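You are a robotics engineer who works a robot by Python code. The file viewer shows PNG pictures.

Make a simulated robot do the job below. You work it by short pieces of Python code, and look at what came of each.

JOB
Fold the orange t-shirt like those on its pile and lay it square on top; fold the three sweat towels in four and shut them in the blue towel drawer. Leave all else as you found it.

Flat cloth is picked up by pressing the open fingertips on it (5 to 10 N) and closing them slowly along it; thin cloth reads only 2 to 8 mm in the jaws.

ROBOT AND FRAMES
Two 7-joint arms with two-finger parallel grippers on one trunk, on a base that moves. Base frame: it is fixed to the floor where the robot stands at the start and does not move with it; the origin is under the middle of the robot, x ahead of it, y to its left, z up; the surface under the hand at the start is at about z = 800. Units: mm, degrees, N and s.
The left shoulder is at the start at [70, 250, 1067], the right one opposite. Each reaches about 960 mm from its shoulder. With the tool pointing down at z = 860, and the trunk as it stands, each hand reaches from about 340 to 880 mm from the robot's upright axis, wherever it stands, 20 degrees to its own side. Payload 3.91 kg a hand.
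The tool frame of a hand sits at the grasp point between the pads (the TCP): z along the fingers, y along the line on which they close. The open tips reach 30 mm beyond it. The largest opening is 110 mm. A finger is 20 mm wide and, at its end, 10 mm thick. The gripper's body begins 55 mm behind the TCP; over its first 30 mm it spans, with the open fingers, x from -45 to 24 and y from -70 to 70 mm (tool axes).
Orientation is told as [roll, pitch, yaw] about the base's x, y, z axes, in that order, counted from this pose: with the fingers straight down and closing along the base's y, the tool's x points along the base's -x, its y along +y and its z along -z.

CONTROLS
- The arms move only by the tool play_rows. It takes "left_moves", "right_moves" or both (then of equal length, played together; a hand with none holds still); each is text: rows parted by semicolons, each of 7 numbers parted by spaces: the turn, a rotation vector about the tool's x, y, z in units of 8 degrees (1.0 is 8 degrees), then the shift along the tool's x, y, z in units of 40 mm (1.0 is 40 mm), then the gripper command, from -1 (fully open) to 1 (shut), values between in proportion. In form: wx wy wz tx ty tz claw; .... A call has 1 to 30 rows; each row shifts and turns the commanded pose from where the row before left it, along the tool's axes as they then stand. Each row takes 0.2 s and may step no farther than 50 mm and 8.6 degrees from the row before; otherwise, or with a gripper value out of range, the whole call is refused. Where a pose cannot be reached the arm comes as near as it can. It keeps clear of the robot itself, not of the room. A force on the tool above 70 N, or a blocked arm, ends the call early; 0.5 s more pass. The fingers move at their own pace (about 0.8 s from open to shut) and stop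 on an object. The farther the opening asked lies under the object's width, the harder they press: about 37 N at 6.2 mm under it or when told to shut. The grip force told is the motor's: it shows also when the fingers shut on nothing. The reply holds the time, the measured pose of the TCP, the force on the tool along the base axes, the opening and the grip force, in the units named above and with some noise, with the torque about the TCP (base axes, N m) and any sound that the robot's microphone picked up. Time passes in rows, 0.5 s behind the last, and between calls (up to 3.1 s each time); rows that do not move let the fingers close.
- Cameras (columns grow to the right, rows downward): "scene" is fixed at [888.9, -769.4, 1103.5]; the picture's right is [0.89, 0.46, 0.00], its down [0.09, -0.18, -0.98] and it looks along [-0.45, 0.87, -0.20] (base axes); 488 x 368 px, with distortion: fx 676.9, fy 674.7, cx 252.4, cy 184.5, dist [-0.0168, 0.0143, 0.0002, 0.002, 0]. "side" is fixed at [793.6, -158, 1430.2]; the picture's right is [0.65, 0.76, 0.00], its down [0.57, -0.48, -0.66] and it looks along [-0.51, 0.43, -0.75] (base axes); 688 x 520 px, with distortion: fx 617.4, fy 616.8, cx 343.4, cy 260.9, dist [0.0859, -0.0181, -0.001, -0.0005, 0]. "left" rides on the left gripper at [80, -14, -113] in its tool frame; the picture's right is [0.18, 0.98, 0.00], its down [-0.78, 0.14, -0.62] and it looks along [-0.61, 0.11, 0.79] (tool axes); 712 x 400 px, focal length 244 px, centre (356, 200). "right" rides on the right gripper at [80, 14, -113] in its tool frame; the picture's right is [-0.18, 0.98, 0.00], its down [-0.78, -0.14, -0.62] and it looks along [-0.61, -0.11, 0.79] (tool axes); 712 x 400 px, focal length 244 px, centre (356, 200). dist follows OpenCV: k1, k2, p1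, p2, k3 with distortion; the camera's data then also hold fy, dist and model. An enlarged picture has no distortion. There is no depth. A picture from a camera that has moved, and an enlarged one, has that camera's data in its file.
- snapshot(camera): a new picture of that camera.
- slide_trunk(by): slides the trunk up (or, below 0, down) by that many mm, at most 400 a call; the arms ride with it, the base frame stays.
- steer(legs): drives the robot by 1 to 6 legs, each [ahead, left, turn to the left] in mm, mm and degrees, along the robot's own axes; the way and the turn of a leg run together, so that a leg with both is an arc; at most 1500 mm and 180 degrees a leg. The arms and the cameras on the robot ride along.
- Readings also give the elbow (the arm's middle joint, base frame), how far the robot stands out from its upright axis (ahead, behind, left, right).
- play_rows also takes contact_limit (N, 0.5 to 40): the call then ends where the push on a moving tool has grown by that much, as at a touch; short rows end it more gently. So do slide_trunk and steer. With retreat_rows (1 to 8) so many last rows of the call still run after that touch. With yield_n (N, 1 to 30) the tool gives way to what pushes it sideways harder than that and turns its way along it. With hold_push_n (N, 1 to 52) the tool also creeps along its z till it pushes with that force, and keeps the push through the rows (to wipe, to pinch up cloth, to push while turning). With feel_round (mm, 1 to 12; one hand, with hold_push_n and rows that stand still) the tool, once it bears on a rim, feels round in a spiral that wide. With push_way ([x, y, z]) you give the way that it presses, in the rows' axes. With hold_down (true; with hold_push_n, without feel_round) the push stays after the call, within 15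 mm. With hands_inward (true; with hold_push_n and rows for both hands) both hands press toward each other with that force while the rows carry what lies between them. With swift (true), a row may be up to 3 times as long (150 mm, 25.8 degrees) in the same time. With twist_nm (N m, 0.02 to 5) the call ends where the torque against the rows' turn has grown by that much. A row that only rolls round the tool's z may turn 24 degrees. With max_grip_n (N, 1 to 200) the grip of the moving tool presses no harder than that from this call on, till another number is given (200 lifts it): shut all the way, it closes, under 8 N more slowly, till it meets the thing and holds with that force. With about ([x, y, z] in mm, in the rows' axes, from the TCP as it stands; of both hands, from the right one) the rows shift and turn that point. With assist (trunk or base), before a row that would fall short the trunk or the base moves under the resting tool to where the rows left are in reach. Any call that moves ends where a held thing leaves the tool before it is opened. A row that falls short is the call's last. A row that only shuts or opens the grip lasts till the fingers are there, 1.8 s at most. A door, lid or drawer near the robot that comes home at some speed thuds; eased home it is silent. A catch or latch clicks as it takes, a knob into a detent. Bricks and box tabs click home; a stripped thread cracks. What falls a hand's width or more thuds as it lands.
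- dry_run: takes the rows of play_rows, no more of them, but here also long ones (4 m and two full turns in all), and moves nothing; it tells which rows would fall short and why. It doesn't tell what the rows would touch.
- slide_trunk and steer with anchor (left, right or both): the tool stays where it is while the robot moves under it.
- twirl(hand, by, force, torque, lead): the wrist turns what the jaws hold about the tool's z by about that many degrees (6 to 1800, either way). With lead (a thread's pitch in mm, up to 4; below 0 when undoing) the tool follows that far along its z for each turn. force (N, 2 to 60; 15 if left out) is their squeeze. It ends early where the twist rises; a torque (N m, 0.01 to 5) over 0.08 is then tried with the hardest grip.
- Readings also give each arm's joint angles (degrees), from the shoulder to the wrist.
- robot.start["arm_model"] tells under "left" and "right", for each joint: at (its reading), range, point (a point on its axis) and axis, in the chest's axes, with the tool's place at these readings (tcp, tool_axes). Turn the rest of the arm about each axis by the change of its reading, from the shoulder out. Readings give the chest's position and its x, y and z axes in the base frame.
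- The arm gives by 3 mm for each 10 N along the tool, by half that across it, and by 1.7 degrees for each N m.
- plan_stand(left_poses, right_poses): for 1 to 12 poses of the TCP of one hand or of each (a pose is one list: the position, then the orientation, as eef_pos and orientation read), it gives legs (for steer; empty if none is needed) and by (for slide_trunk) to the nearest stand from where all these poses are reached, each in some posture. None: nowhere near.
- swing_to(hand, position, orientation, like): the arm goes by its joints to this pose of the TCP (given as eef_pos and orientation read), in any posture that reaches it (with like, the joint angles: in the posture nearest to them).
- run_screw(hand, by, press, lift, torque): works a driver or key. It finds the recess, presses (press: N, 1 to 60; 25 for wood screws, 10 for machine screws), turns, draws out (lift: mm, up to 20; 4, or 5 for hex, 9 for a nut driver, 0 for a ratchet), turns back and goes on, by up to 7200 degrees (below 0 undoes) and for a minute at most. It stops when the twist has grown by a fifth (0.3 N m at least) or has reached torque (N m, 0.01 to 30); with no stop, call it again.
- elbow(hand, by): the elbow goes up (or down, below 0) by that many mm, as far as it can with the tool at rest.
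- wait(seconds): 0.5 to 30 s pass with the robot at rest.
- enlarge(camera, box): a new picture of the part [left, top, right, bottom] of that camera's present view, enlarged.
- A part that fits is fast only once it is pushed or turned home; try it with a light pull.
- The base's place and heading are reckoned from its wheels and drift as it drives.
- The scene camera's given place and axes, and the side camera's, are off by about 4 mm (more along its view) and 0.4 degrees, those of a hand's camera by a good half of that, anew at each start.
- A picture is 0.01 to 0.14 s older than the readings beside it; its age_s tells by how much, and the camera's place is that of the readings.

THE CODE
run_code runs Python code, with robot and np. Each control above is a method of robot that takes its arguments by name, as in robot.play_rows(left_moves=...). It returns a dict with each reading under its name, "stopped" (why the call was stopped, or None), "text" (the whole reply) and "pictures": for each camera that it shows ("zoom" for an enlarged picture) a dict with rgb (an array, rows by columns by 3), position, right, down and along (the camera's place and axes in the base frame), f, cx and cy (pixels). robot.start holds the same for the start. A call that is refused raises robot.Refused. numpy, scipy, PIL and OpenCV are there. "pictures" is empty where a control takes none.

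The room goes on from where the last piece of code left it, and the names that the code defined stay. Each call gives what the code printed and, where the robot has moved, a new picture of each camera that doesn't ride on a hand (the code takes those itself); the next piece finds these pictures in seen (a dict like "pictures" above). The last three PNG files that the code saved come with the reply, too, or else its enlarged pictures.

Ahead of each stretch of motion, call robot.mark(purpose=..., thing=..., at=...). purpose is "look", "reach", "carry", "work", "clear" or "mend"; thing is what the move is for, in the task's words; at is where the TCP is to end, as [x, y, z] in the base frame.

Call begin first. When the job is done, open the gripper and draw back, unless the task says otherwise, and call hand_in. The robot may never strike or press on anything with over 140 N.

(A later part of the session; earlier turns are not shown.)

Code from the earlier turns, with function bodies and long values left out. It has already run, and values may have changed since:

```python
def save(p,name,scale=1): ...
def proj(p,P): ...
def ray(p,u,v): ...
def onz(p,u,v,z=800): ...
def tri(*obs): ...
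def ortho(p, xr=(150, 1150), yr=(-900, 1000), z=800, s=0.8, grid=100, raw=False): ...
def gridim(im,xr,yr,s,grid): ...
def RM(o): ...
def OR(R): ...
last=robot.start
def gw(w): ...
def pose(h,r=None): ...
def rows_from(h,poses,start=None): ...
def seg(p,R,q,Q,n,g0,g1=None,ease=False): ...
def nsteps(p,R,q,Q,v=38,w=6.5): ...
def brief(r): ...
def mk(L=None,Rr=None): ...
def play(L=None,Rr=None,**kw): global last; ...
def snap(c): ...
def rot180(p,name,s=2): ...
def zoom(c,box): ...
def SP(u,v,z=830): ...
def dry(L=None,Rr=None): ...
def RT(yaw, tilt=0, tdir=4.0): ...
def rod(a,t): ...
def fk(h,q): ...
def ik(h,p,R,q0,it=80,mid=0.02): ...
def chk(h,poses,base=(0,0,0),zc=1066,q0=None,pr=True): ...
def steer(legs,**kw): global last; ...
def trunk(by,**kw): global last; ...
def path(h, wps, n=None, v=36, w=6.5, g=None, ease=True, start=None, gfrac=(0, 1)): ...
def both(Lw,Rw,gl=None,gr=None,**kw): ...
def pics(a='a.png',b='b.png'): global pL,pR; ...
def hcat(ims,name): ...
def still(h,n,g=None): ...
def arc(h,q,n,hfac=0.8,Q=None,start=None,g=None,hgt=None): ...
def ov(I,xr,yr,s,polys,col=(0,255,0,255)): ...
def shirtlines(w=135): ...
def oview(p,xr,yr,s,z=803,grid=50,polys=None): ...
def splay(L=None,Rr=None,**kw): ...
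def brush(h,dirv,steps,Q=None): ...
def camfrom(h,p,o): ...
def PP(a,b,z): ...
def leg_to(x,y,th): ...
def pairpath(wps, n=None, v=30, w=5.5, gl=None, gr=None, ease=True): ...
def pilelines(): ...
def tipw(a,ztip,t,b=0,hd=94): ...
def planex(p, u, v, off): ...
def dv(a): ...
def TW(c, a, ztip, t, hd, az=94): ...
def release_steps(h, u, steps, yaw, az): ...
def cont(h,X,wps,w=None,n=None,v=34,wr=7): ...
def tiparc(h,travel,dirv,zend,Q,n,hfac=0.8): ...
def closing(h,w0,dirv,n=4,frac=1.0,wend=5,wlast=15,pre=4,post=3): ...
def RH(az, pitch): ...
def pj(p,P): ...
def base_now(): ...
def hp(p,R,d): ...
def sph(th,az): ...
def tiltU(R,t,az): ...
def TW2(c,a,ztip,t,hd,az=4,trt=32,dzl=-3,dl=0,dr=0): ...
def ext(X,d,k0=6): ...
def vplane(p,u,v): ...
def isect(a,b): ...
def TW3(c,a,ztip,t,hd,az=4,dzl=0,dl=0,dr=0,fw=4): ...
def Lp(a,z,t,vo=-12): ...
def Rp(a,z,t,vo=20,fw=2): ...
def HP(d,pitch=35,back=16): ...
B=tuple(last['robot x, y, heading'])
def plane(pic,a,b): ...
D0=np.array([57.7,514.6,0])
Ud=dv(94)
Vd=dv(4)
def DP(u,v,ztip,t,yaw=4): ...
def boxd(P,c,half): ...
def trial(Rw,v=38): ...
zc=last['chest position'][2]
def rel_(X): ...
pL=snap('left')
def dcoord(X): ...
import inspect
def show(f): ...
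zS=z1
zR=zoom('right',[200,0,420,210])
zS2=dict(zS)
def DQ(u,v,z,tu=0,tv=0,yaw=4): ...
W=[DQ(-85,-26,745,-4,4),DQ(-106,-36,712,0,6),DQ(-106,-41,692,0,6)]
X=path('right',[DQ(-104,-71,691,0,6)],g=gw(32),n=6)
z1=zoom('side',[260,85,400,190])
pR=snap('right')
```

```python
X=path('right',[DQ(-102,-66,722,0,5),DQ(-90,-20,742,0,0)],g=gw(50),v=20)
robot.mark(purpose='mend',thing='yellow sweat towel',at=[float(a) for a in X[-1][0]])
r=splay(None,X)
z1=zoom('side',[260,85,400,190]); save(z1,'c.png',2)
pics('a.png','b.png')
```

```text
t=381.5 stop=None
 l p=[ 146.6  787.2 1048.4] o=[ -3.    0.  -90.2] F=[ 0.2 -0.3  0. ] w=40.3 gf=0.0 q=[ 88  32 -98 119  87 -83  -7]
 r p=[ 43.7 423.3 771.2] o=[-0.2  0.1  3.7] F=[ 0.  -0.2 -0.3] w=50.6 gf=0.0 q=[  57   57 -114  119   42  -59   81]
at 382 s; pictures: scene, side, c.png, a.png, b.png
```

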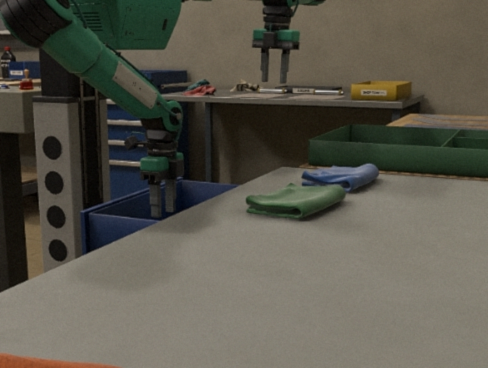

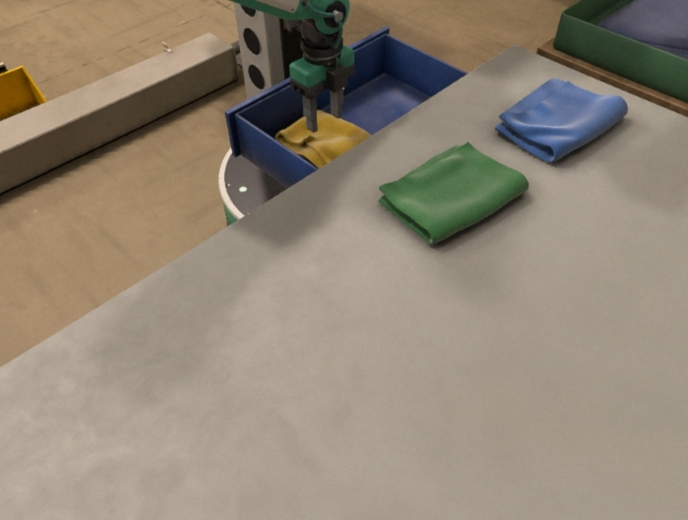

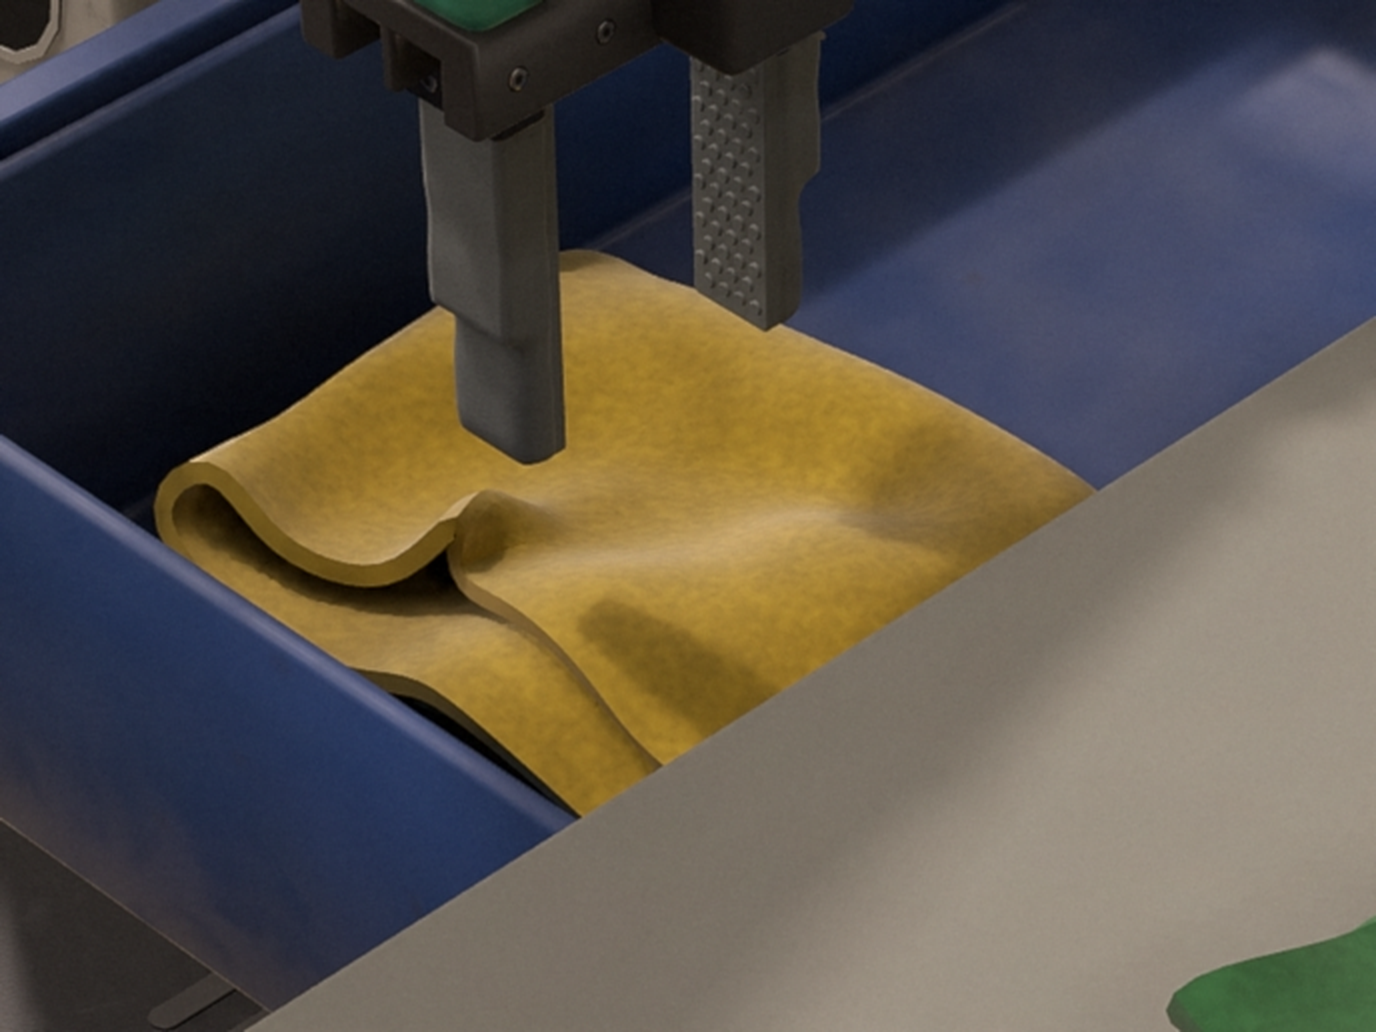

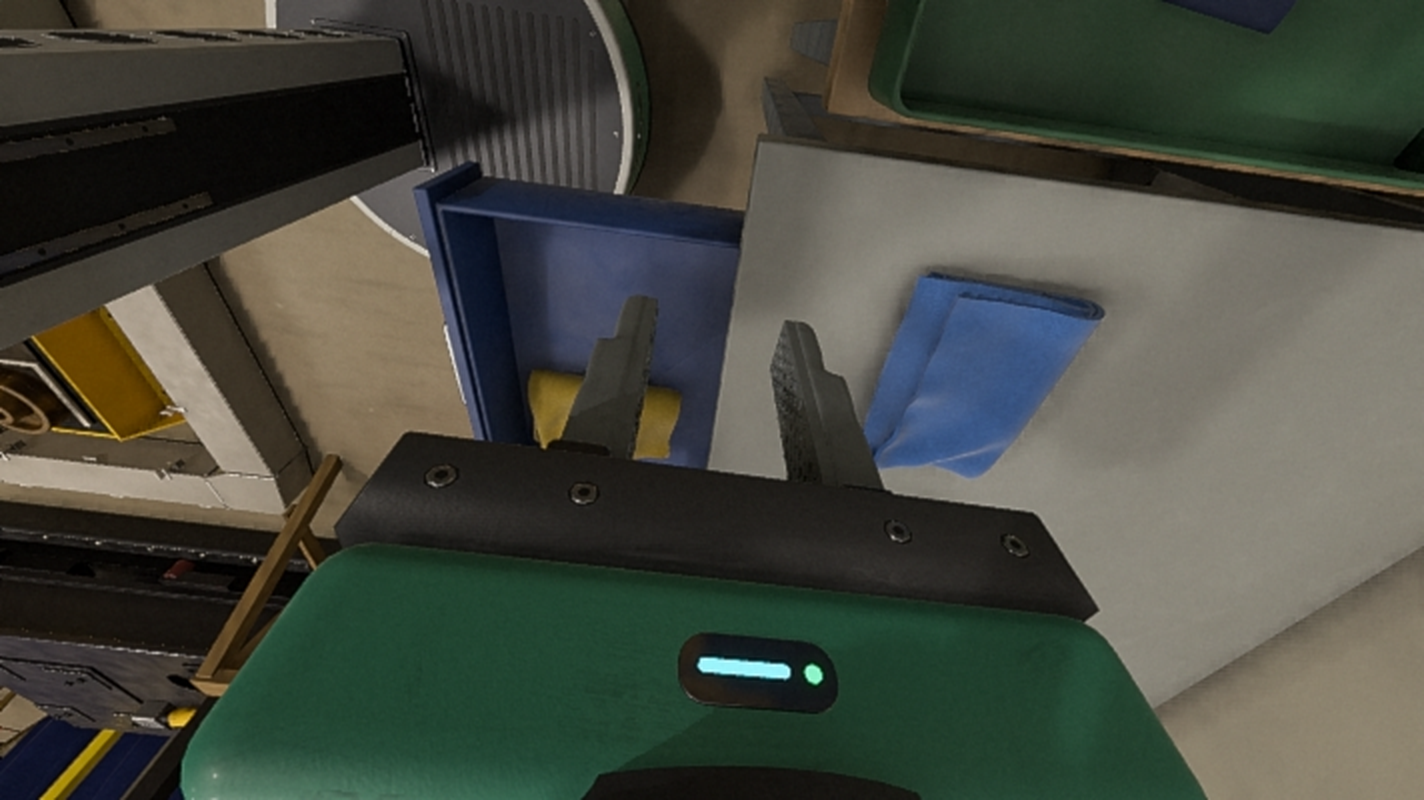

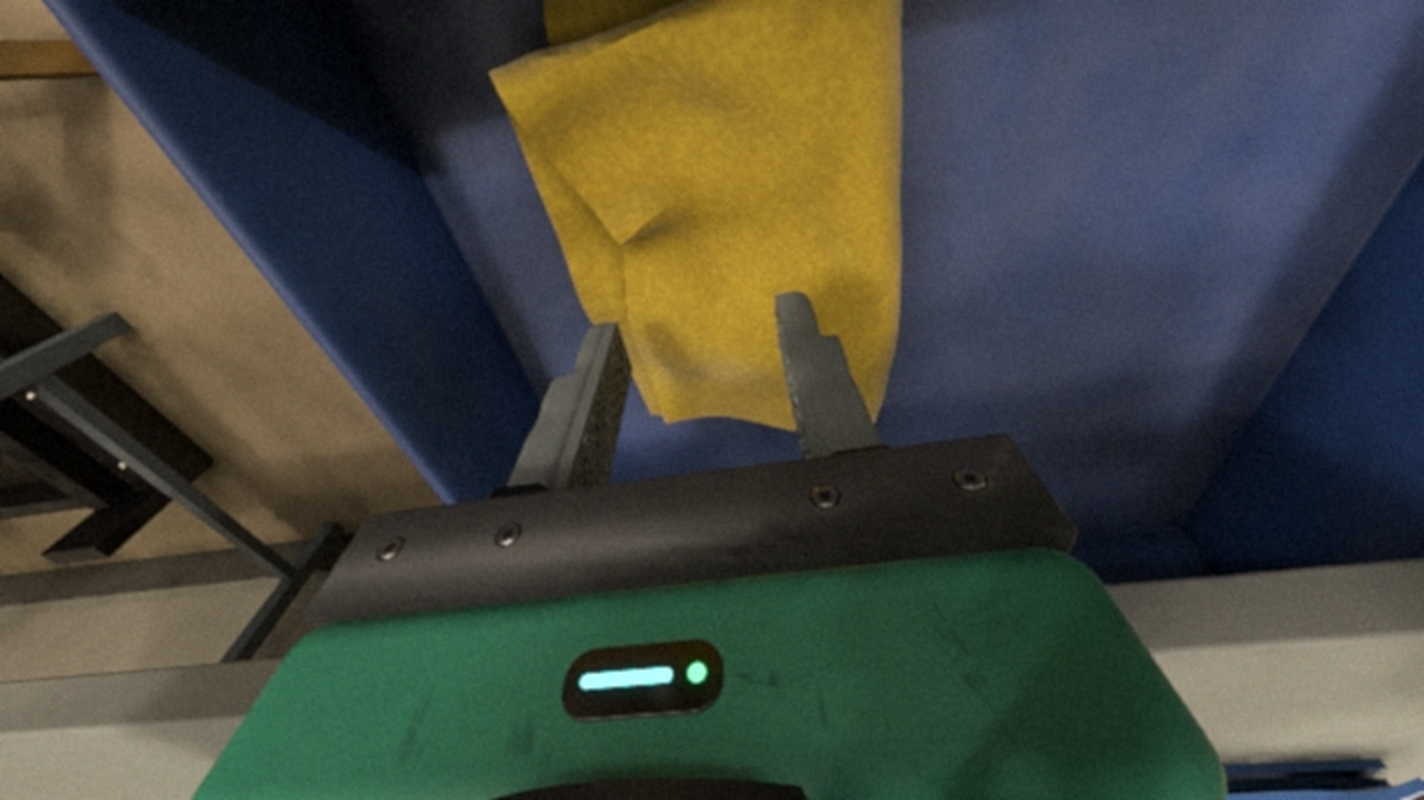

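```python
im=oview(pR,(-80,200),(300,560),3.0,z=688,grid=50); im.save('a.png')
for n,b,z in [('top loop corner',(490,72),697),('bottom',(545,20),680),('open edge mid',(585,310),688),('far open',(660,418),680),('far spine',(878,420),682),('spine',(900,280),685),('spine near',(902,10),685),('kink',(622,242),706)]:
    print(n,np.round(dcoord(onz(pR,b[0]/2,b[1]/2,z))))
for n,b,z in [('wall foot',(425,178),669),('wall foot',(535,395),669)]:
    print(n,np.round(dcoord(onz(pR,b[0]/2,b[1]/2,z))))
zS2=dict(z1); zS2['position']=np.array(z1['position'])+np.array([5,-5,0])
for n,a,b in [('kink',(460,515),(622,242)),('loop',(160,500),(490,72))]:
    o=tri((zS2,a[0]/2,a[1]/2),(pR,b[0]/2,b[1]/2)); print(n,np.round(dcoord(o[0])),o[1])
```

```text
top loop corner [-101. -148.  697.]
bottom [-111. -130.  680.]
open edge mid [ -10. -150.  688.]
far open [  63. -135.  680.]
far spine [ 84. -19. 682.]
spine [  2. -12. 685.]
spine near [-92. -16. 685.]
kink [ -43. -120.  706.]
wall foot [ -72. -202.  669.]
wall foot [  43. -203.  669.]
kink [ -40. -117.  707.] [4.340964824738438, 4.3409648247384265]
loop [ -97. -145.  696.] [4.442069280272725, 4.442069280272767]
at 382 s; pictures: a.png
```

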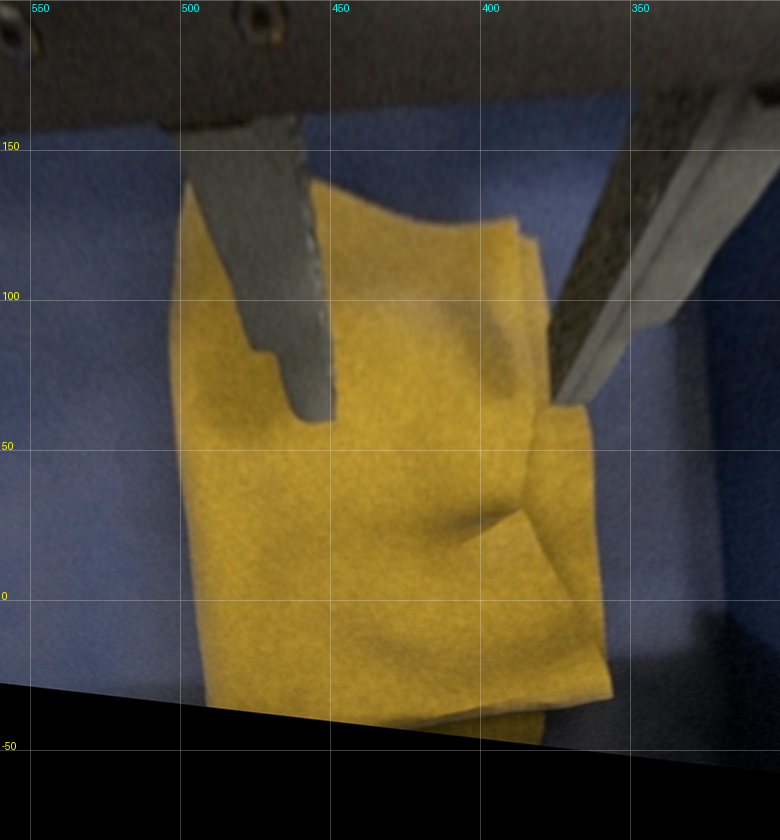

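```python
X=path('right',[DQ(-85,-8,705),DQ(-85,-7,689)],g=gw(50),v=16)
X=cont('right',X,[DQ(-129,10,689)],w=50,n=7)
robot.mark(purpose='work',thing='yellow sweat towel',at=[float(a) for a in X[-1][0]])
r=splay(None,X)
z1=zoom('side',[260,85,400,190]); save(z1,'c.png',2)
pR=snap('right'); save(pR,'b.png',2)
```

```text
t=384.0 stop=None
 l p=[ 146.1  787.  1048.6] o=[ -3.    0.1 -90.2] F=[ 0.  -0.1  0.1] w=40.3 gf=0.1 q=[ 88  32 -98 119  87 -83  -7]
 r p=[ 76.4 386.2 719.4] o=[ 0.  -0.4  4.2] F=[-0.3  0.6  1.7] w=50.6 gf=0.0 q=[  55   56 -115  108   44  -50   73]
at 384 s; pictures: scene, side, c.png, b.png
```

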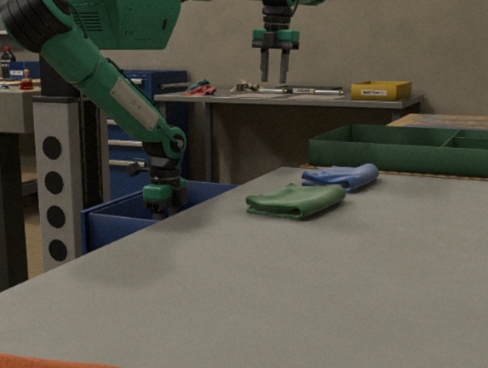

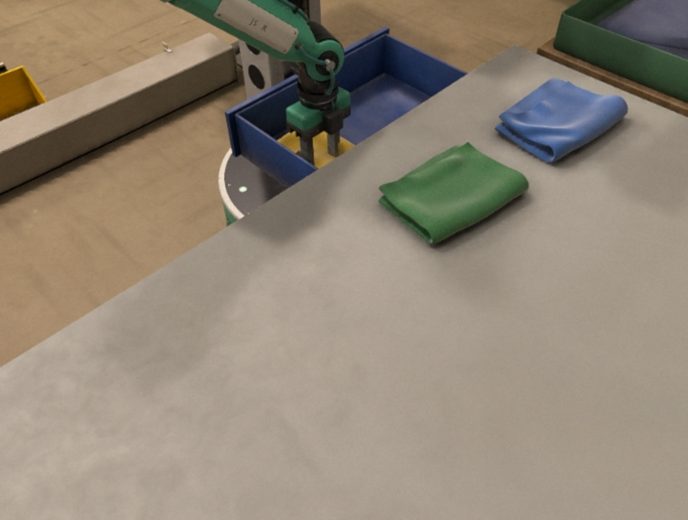

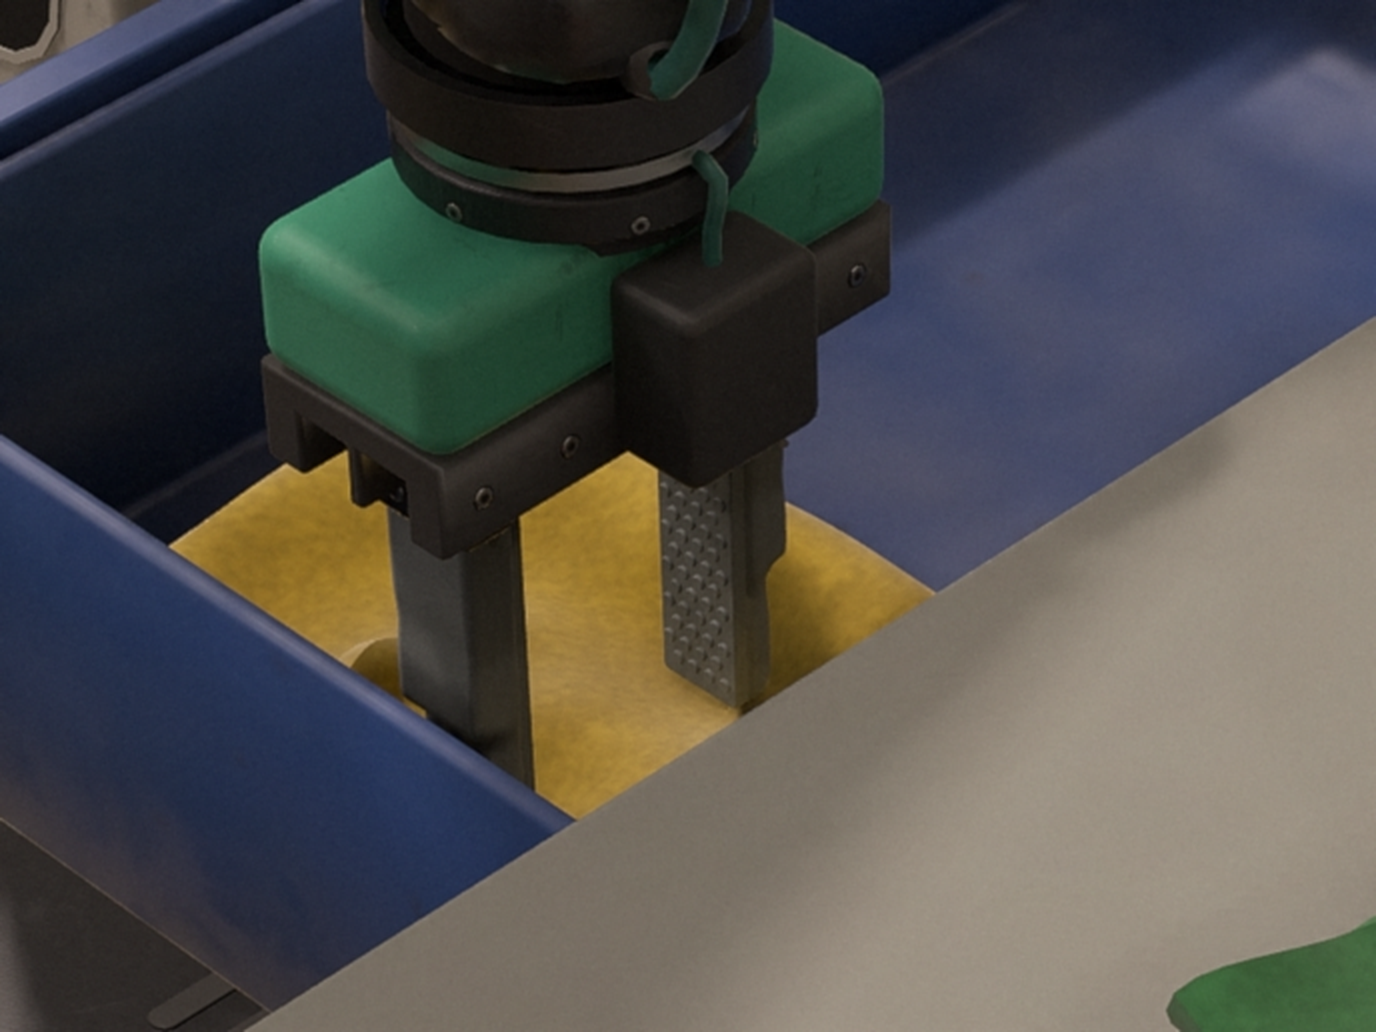

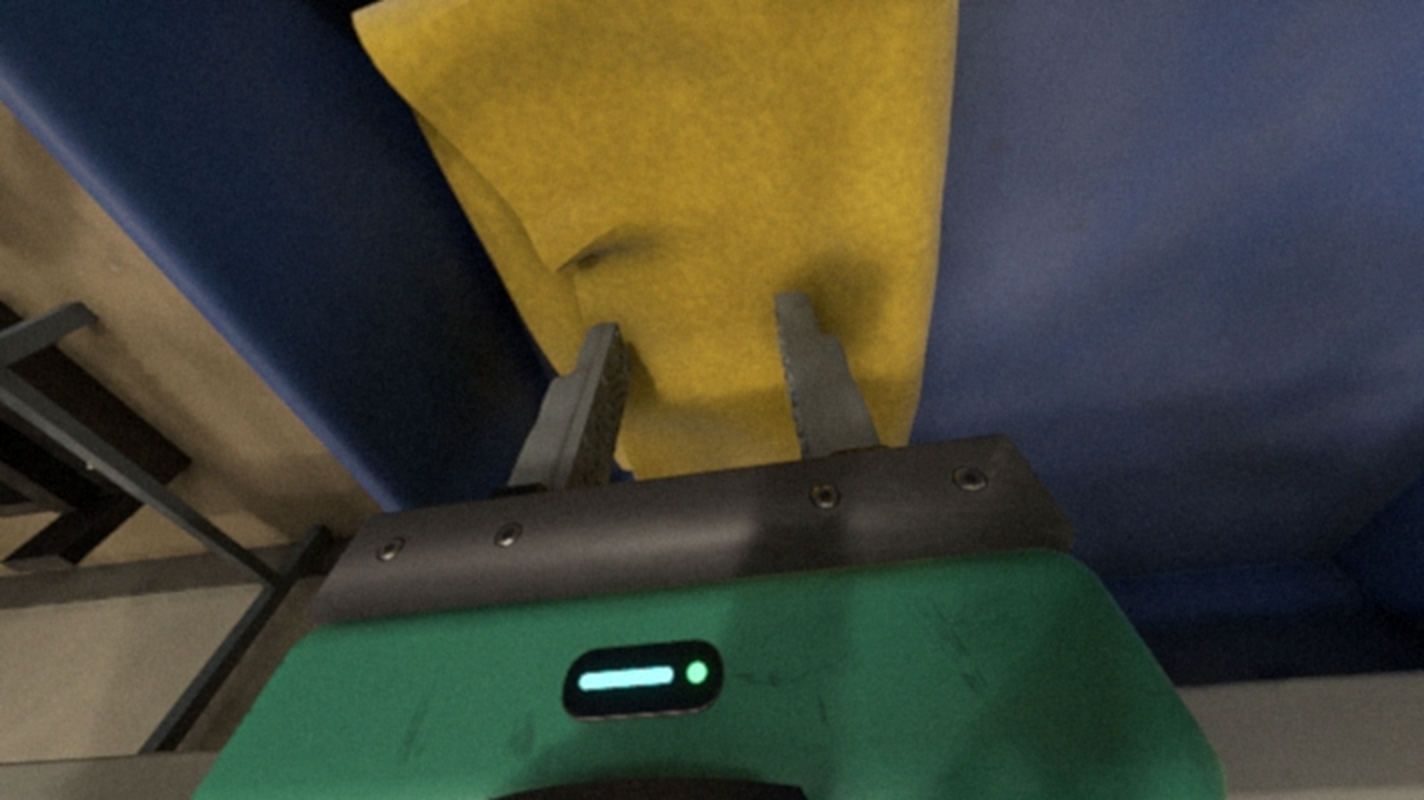

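```python
pL=snap('left'); ps=snap('side')
a=oview(pL,(250,520),(520,800),2.4,z=815); 
b=oview(ps,(250,520),(520,800),2.4,z=815)
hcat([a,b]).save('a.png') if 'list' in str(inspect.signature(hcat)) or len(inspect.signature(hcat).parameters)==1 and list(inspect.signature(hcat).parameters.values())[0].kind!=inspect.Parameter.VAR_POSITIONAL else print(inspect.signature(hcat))
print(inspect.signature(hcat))
print(last["right joints allow a turn about the tool's z of"], last['chest position'], last['robot x, y, heading'])
```

```text
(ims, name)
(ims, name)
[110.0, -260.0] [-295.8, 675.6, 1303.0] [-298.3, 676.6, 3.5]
at 384 s; pictures: none, as the robot has not moved
```

```python
hcat([a,b],'a.png')
```

```text
at 384 s; pictures: a.png
```

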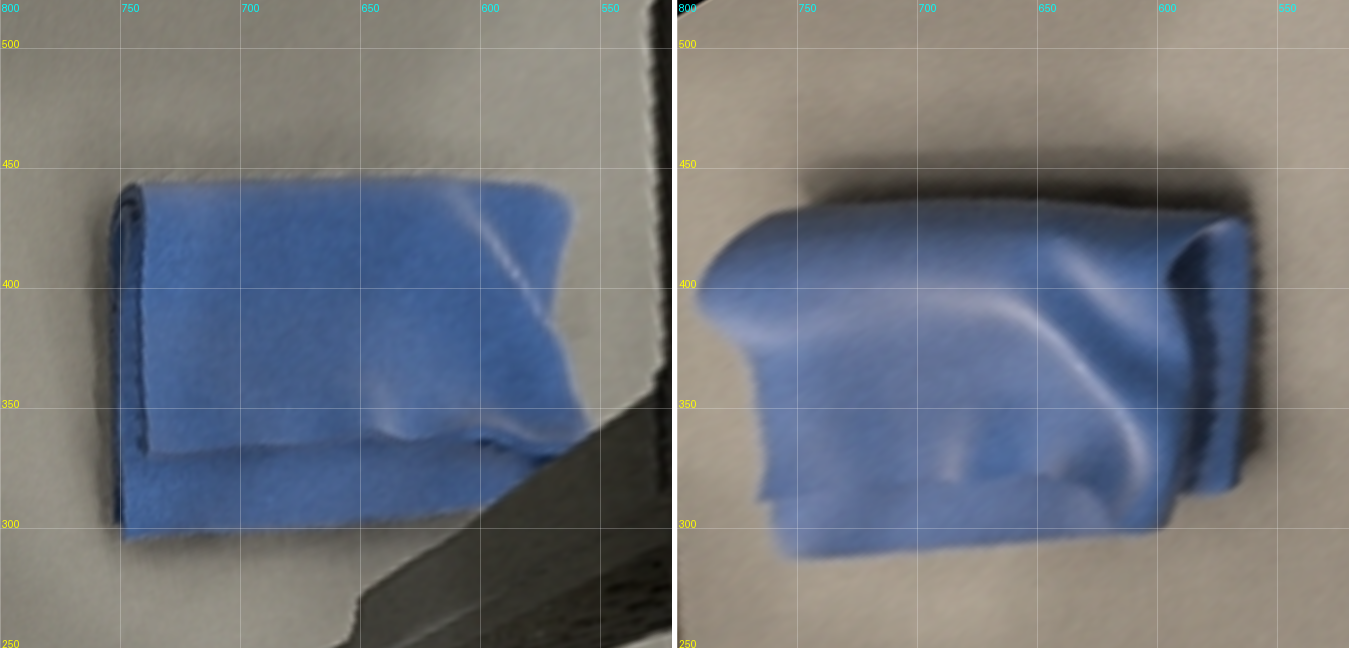

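```python
RB=RT(90,10,180)
print(np.round(RB,2))
pk=hp(np.array([421.,657,810]),RB,30)
pre=hp(np.array([424.,657,862]),RB,30)
W=[DQ(-127,8,740),DQ(-95,25,835,0,0,15),hp(np.array([250.,555,895]),RT(55,3,180),30),hp(np.array([395.,648,885]),RT(86,9,180),30),pre]
X=path('right',W,g=gw(55))
print(len(X),dry(None,X))
X2=cont('right',X,[pk],w=55,n=4)
print(len(X2),dry(None,X2))
_=chk('right',[(x[0],x[1]) for x in X2[::2]]+[pk],B,zc)
```

```text
[[-0.   -0.98 -0.17]
 [-1.    0.    0.  ]
 [ 0.    0.17 -0.98]]
18 every row is in reach
22 every row is in reach
   r [ 75. 387. 740.] q [  57   57 -115  110   46  -52   73] err 0 0 margin 32 j3 elbow [  -6.  115. 1169.]
   r [ 76. 392. 794.] q [  62   61 -114  118   49  -57   70] err 0 0 margin 26 j4 elbow [ -12.  101. 1196.]
   r [ 86. 416. 858.] q [  69   61 -113  124   55  -64   64] err 0 0 margin 20 j4 elbow [  -2.  101. 1221.]
   r [118. 453. 891.] q [  74   56 -112  123   63  -67   52] err 0 0 margin 21 j4 elbow [  35.  125. 1232.]
   r [182. 504. 915.] q [  79   46 -109  114   74  -69   35] err 0 0 margin 30 j4 elbow [  88.  174. 1243.]
   r [251. 554. 925.] q [  81   35 -107  100   82  -71   15] err 0 0 margin 40 j3 elbow [ 130.  234. 1247.]
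   r [314. 599. 923.] q [  81   26 -105   83   89  -72   -7] err 0 0 margin 42 j3 elbow [ 158.  297. 1239.]
   r [371. 635. 919.] q [  79   16 -103   64   94  -76  -28] err 0 0 margin 39 j2 elbow [ 173.  364. 1226.]
   r [414. 653. 907.] q [  77    6 -102   45   97  -79  -47] err 0 0 margin 29 j2 elbow [ 175.  428. 1210.]
   r [429. 657. 881.] q [  74    1 -101   32   97  -79  -55] err 0 0 margin 24 j2 elbow [ 168.  468. 1190.]
   r [427. 657. 850.] q [  71   -2 -101   25   96  -77  -59] err 0 0 margin 21 j2 elbow [ 159.  487. 1171.]
   r [426. 657. 840.] q [  70   -4 -100   22   95  -77  -60] err 0 0 margin 19 j2 elbow [ 155.  497. 1163.]
at 384 s; pictures: scene, side
```

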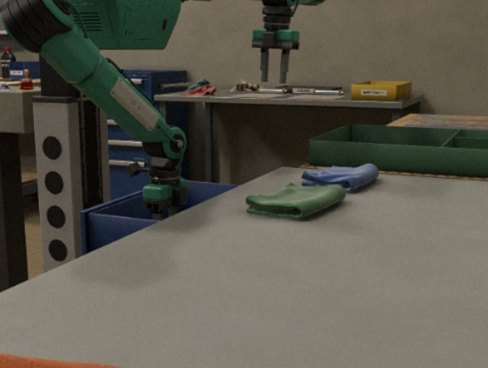

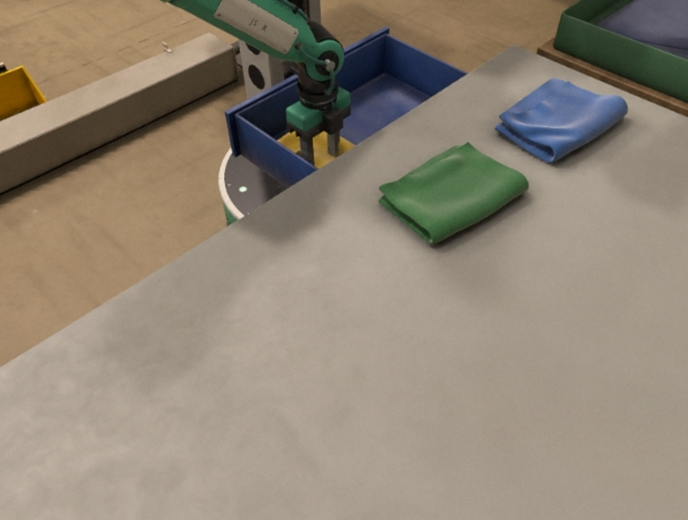

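```python
robot.mark(purpose='clear',thing='yellow sweat towel',at=[float(a) for a in X[3][0]])
r=splay(None,X[:4])
pY=snap('right'); save(pY,'a.png',2)
X=path('right',W[1:],g=gw(55))
robot.mark(purpose='reach',thing='blue sweat towel',at=[float(a) for a in pre[0]])
r=splay(None,X)
pR=snap('right'); save(pR,'b.png',2)
z1=zoom('side',[260,85,400,190]); save(z1,'c.png',1)
```

```text
t=385.4 stop=None
 l p=[ 146.3  787.  1048.4] o=[ -3.    0.1 -90.2] F=[-0.1 -0.3  0. ] w=40.3 gf=0.2 q=[ 88  32 -98 119  87 -83  -7]
 r p=[ 80.2 402.1 828.2] o=[0.  0.  9.6] F=[ 0.4 -0.3 -0.1] w=50.6 gf=0.0 q=[  65   62 -114  122   52  -61   67]
t=389.5 stop=None
 l p=[ 146.2  788.4 1048.4] o=[ -3.    0.  -90.2] F=[-0.1 -0.1  0.2] w=40.3 gf=0.1 q=[ 88  32 -98 119  87 -83  -7]
 r p=[428.8 657.9 890.7] o=[10.2 -0.2 90.3] F=[-0.3 -0.4 -0.1] w=53.4 gf=0.1 q=[  75    3 -100   37   96  -80  -53]
at 390 s; pictures: scene, side, a.png, b.png, c.png
```

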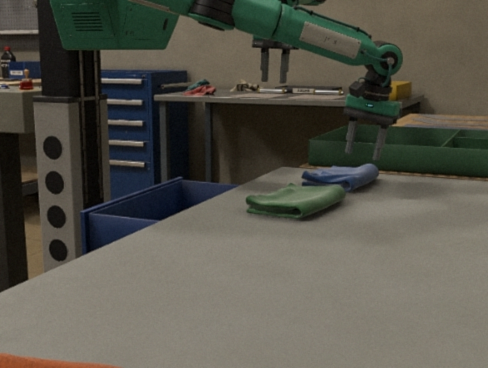

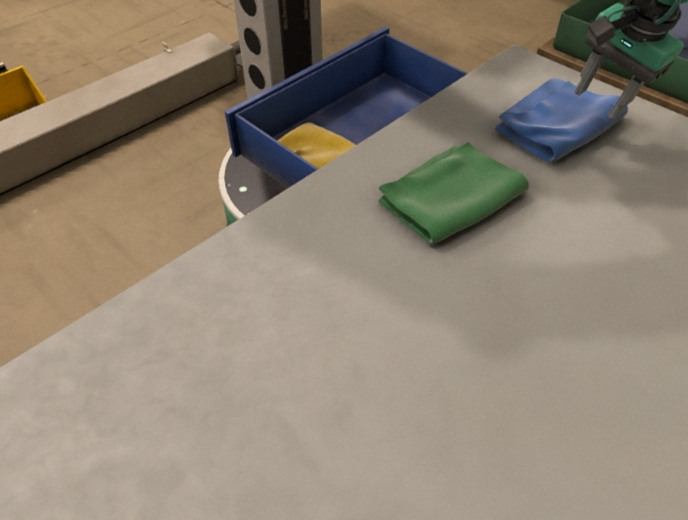

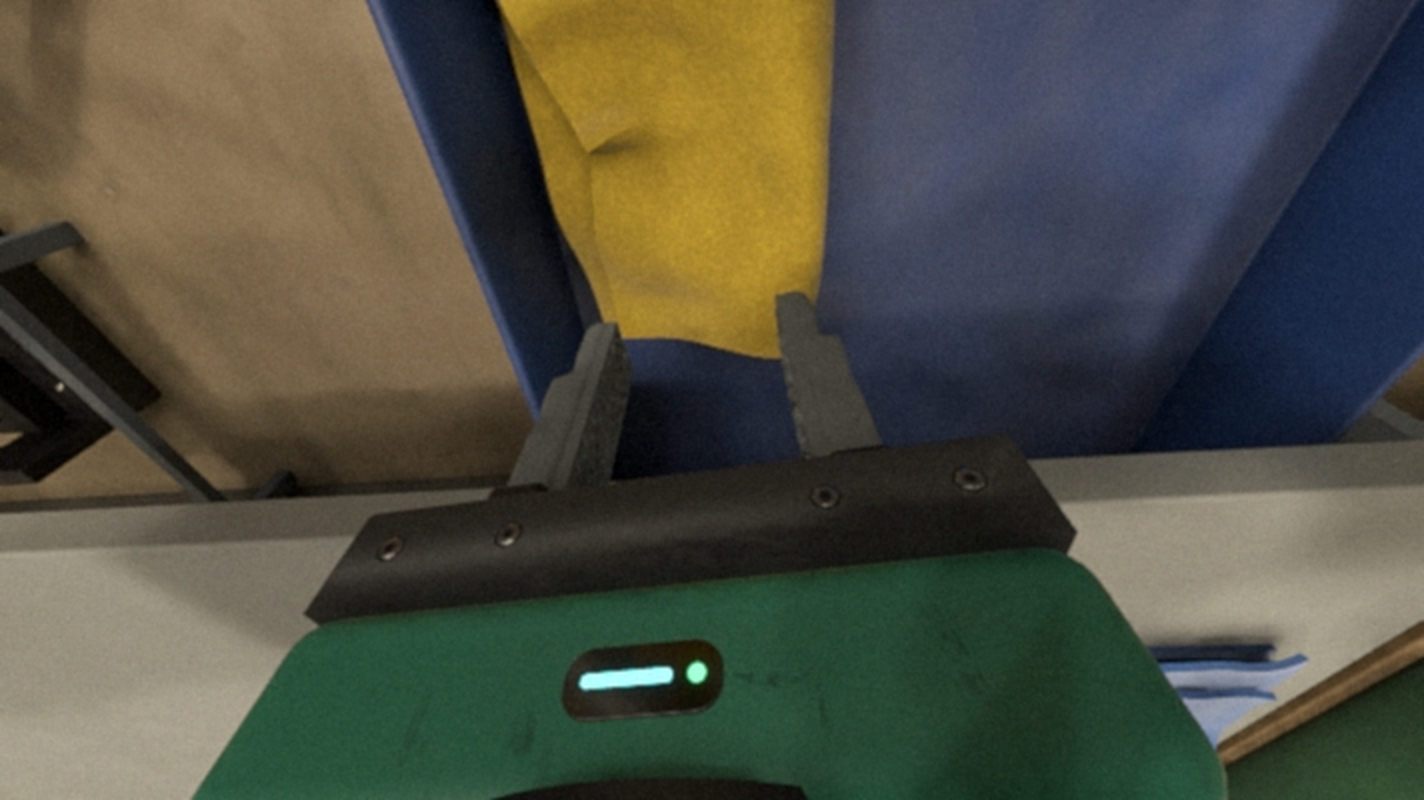

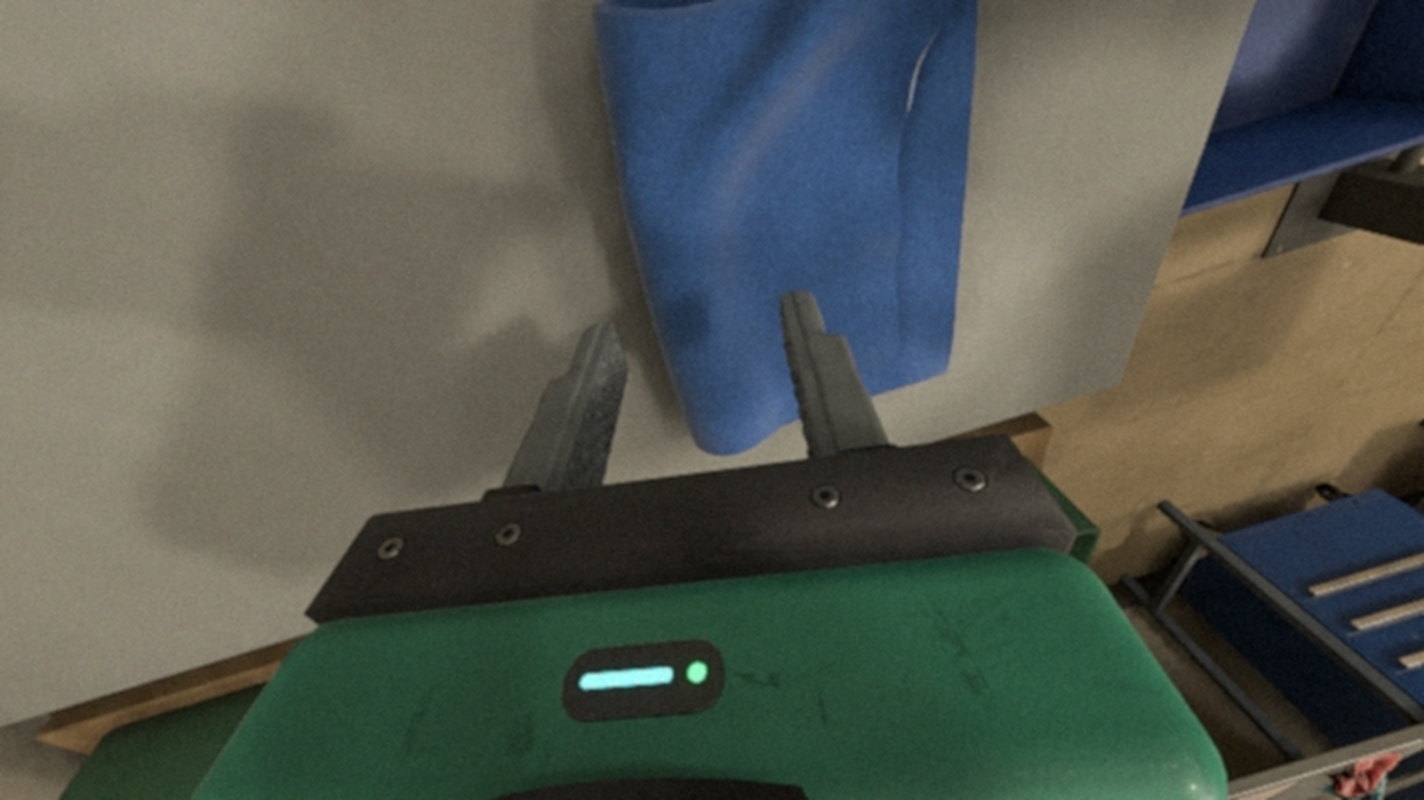

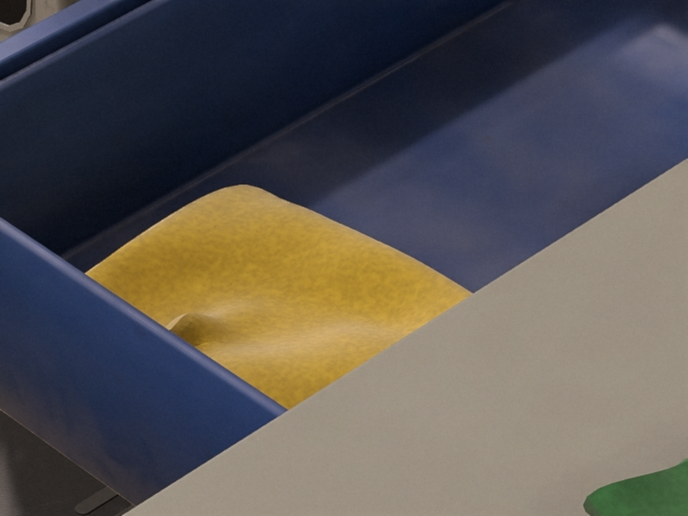

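```python
for b in [(603,60),(622,190),(650,305),(690,430)]:
    print('spine',np.round(onz(pR,b[0]/2,b[1]/2,816)))
print('far end',np.round(onz(pR,720/2,453/2,825)),np.round(onz(pR,948/2,372/2,815)),'near end',np.round(onz(pR,600/2,10/2,822)))
print('tips',np.round(onz(pR,612/2,322/2,857)),np.round(onz(pR,780/2,294/2,866)))
for n,b,z in [('spine',(835,10),685),('spine',(826,220),685),('far',(770,358),682),('far',(640,340),682),('open',(555,220),686)]:
    print('yellow',n,np.round(dcoord(onz(pY,b[0]/2,b[1]/2,z))))
print('left wall foot',np.round(dcoord(onz(pY,1150/2,435/2,669))),np.round(dcoord(onz(pY,1390/2,50/2,669))))
```

```text
spine [436. 582. 816.]
spine [441. 620. 816.]
spine [443. 665. 816.]
spine [441. 737. 816.]
far end [429. 749. 825.] [303. 742. 815.] near end [434. 570. 822.]
tips [454. 649. 857.] [400. 649. 866.]
yellow spine [-66. -57. 685.]
yellow spine [ 20. -56. 685.]
yellow far [104. -85. 682.]
yellow far [  85. -165.  682.]
yellow open [   8. -195.  686.]
left wall foot [205. 200. 669.] [-31. 198. 669.]
at 390 s; pictures: none, as the robot has not moved
```

```python
X=path('right',[hp(np.array([422.5,657,830]),RB,30),hp(np.array([420.5,657,813]),RB,30)],n=5,g=gw(55))
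robot.mark(purpose='reach',thing='blue sweat towel',at=[float(a) for a in X[-1][0]])
r=splay(None,X)
pR=snap('right'); save(pR,'b.png',2)
z1=zoom('side',[490,20,688,180]); save(z1,'c.png',1)
C=closing('right',55,dv(180),n=5,wend=13,wlast=22)
print(len(C)); print([ (np.round(c[0]).tolist(),round(c[2],2)) for c in C]); print(dry(None,C))
```

```text
t=391.1 stop=None
 l p=[ 146.2  788.5 1048.4] o=[ -3.    0.  -90.2] F=[ 0.  -0.1  0.1] w=40.3 gf=0.1 q=[ 88  32 -98 119  87 -83  -7]
 r p=[426.1 657.1 842.1] o=[10.1  0.3 89.8] F=[ 0.2 -0.1  0. ] w=53.4 gf=0.2 q=[ 71   0 -99  28  94 -77 -57]
14
[([426.0, 657.0, 842.0], 0.0), ([426.0, 657.0, 842.0], 0.0), ([426.0, 657.0, 842.0], 0.0), ([426.0, 657.0, 842.0], 0.0), ([423.0, 657.0, 842.0], 0.0), ([420.0, 657.0, 842.0], 0.12), ([416.0, 657.0, 842.0], 0.24), ([413.0, 657.0, 842.0], 0.36), ([410.0, 657.0, 842.0], 0.48), ([406.0, 657.0, 842.0], 0.6), ([406.0, 657.0, 842.0], 1.0), ([405.0, 657.0, 842.0], 1.0), ([405.0, 657.0, 842.0], 1.0), ([404.0, 657.0, 842.0], 1.0)]
every row is in reach
at 391 s; pictures: scene, side, b.png, c.png
```

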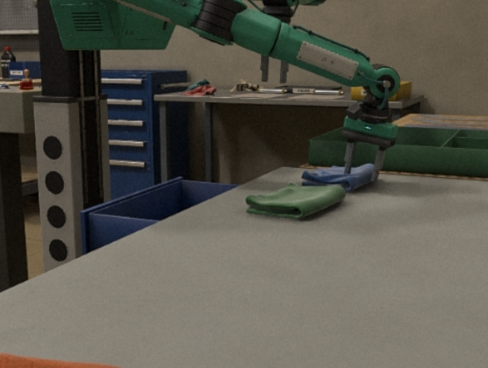

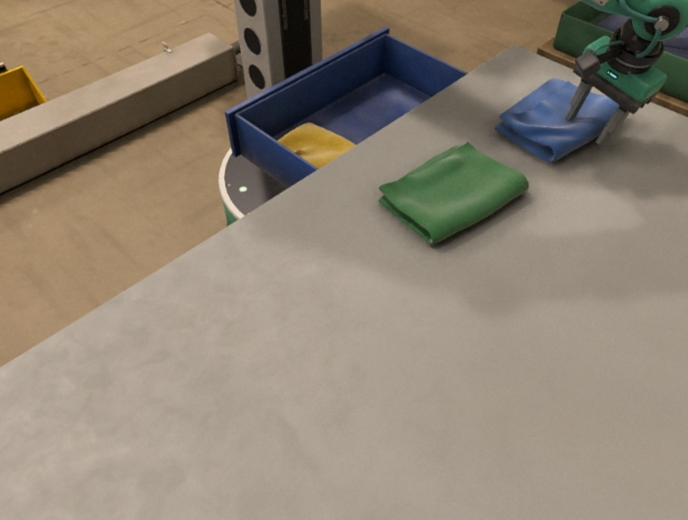

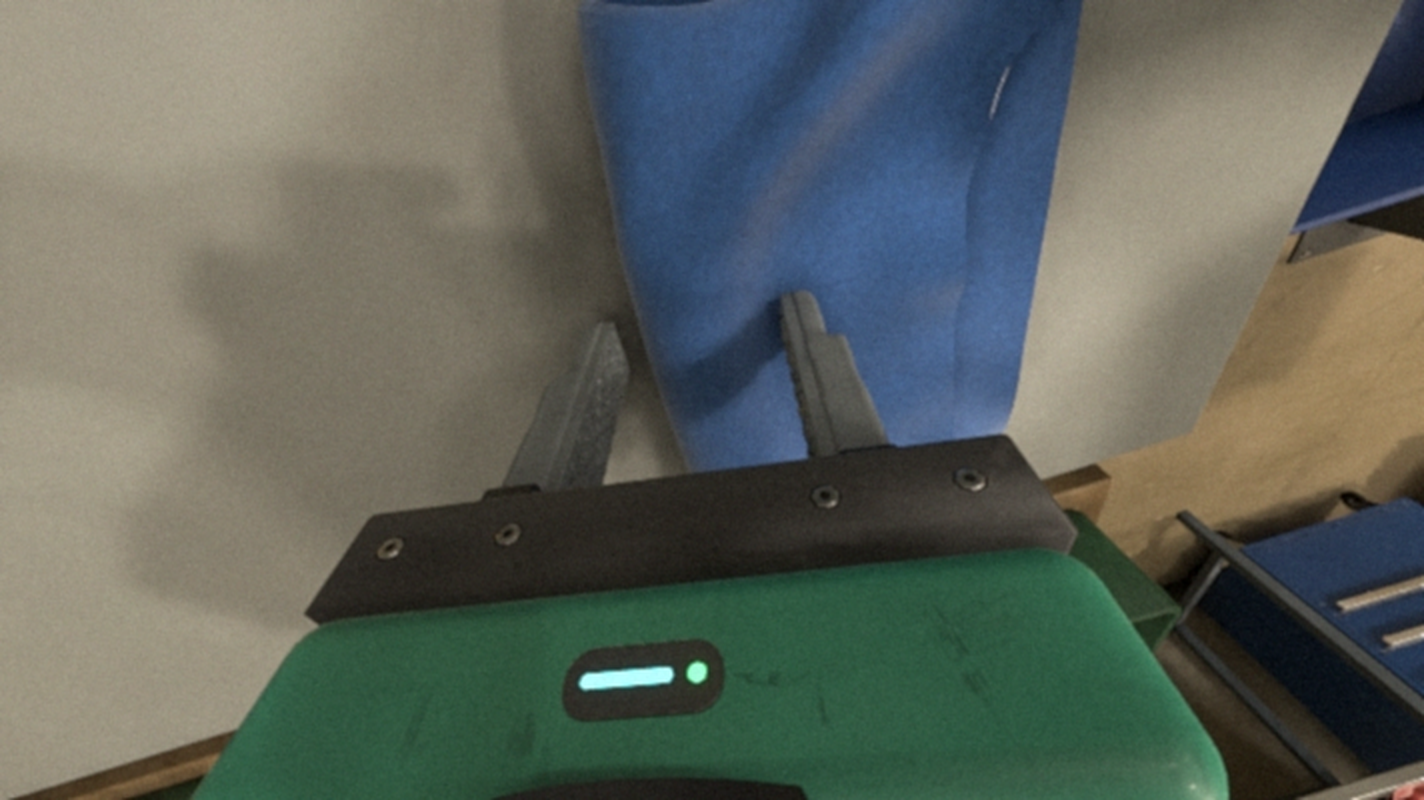

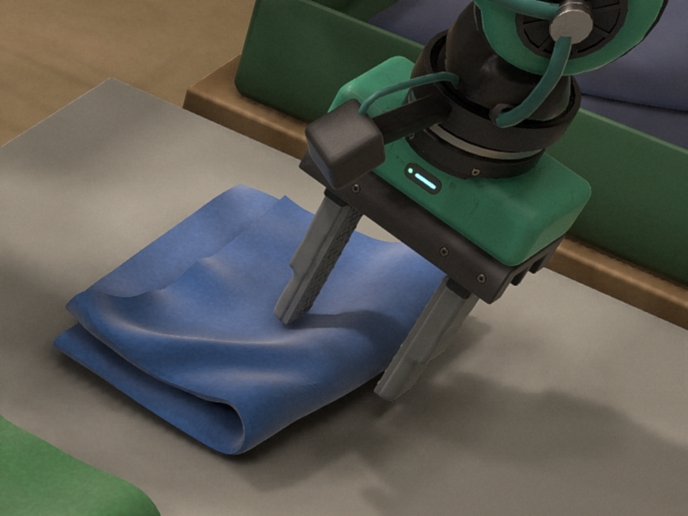

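```python
robot.mark(purpose='work',thing='blue sweat towel',at=[float(a) for a in C[-1][0]])
r=splay(None,C,hold_push_n=7)
pR=snap('right'); save(pR,'b.png',2)
z1=zoom('side',[490,20,688,180]); save(z1,'c.png',2)
```

```text
t=394.5 stop=None
 l p=[ 146.   788.7 1048.4] o=[ -3.    0.  -90.2] F=[ 0.1 -0.1  0.1] w=40.3 gf=0.1 q=[ 88  32 -98 119  87 -83  -7]
 r p=[403.3 657.7 834.5] o=[10.2 -0.2 89.9] F=[1.7 0.4 7.3] w=12.2 gf=34.6 q=[ 70   4 -99  38  92 -76 -51]
at 395 s; pictures: scene, side, b.png, c.png
```

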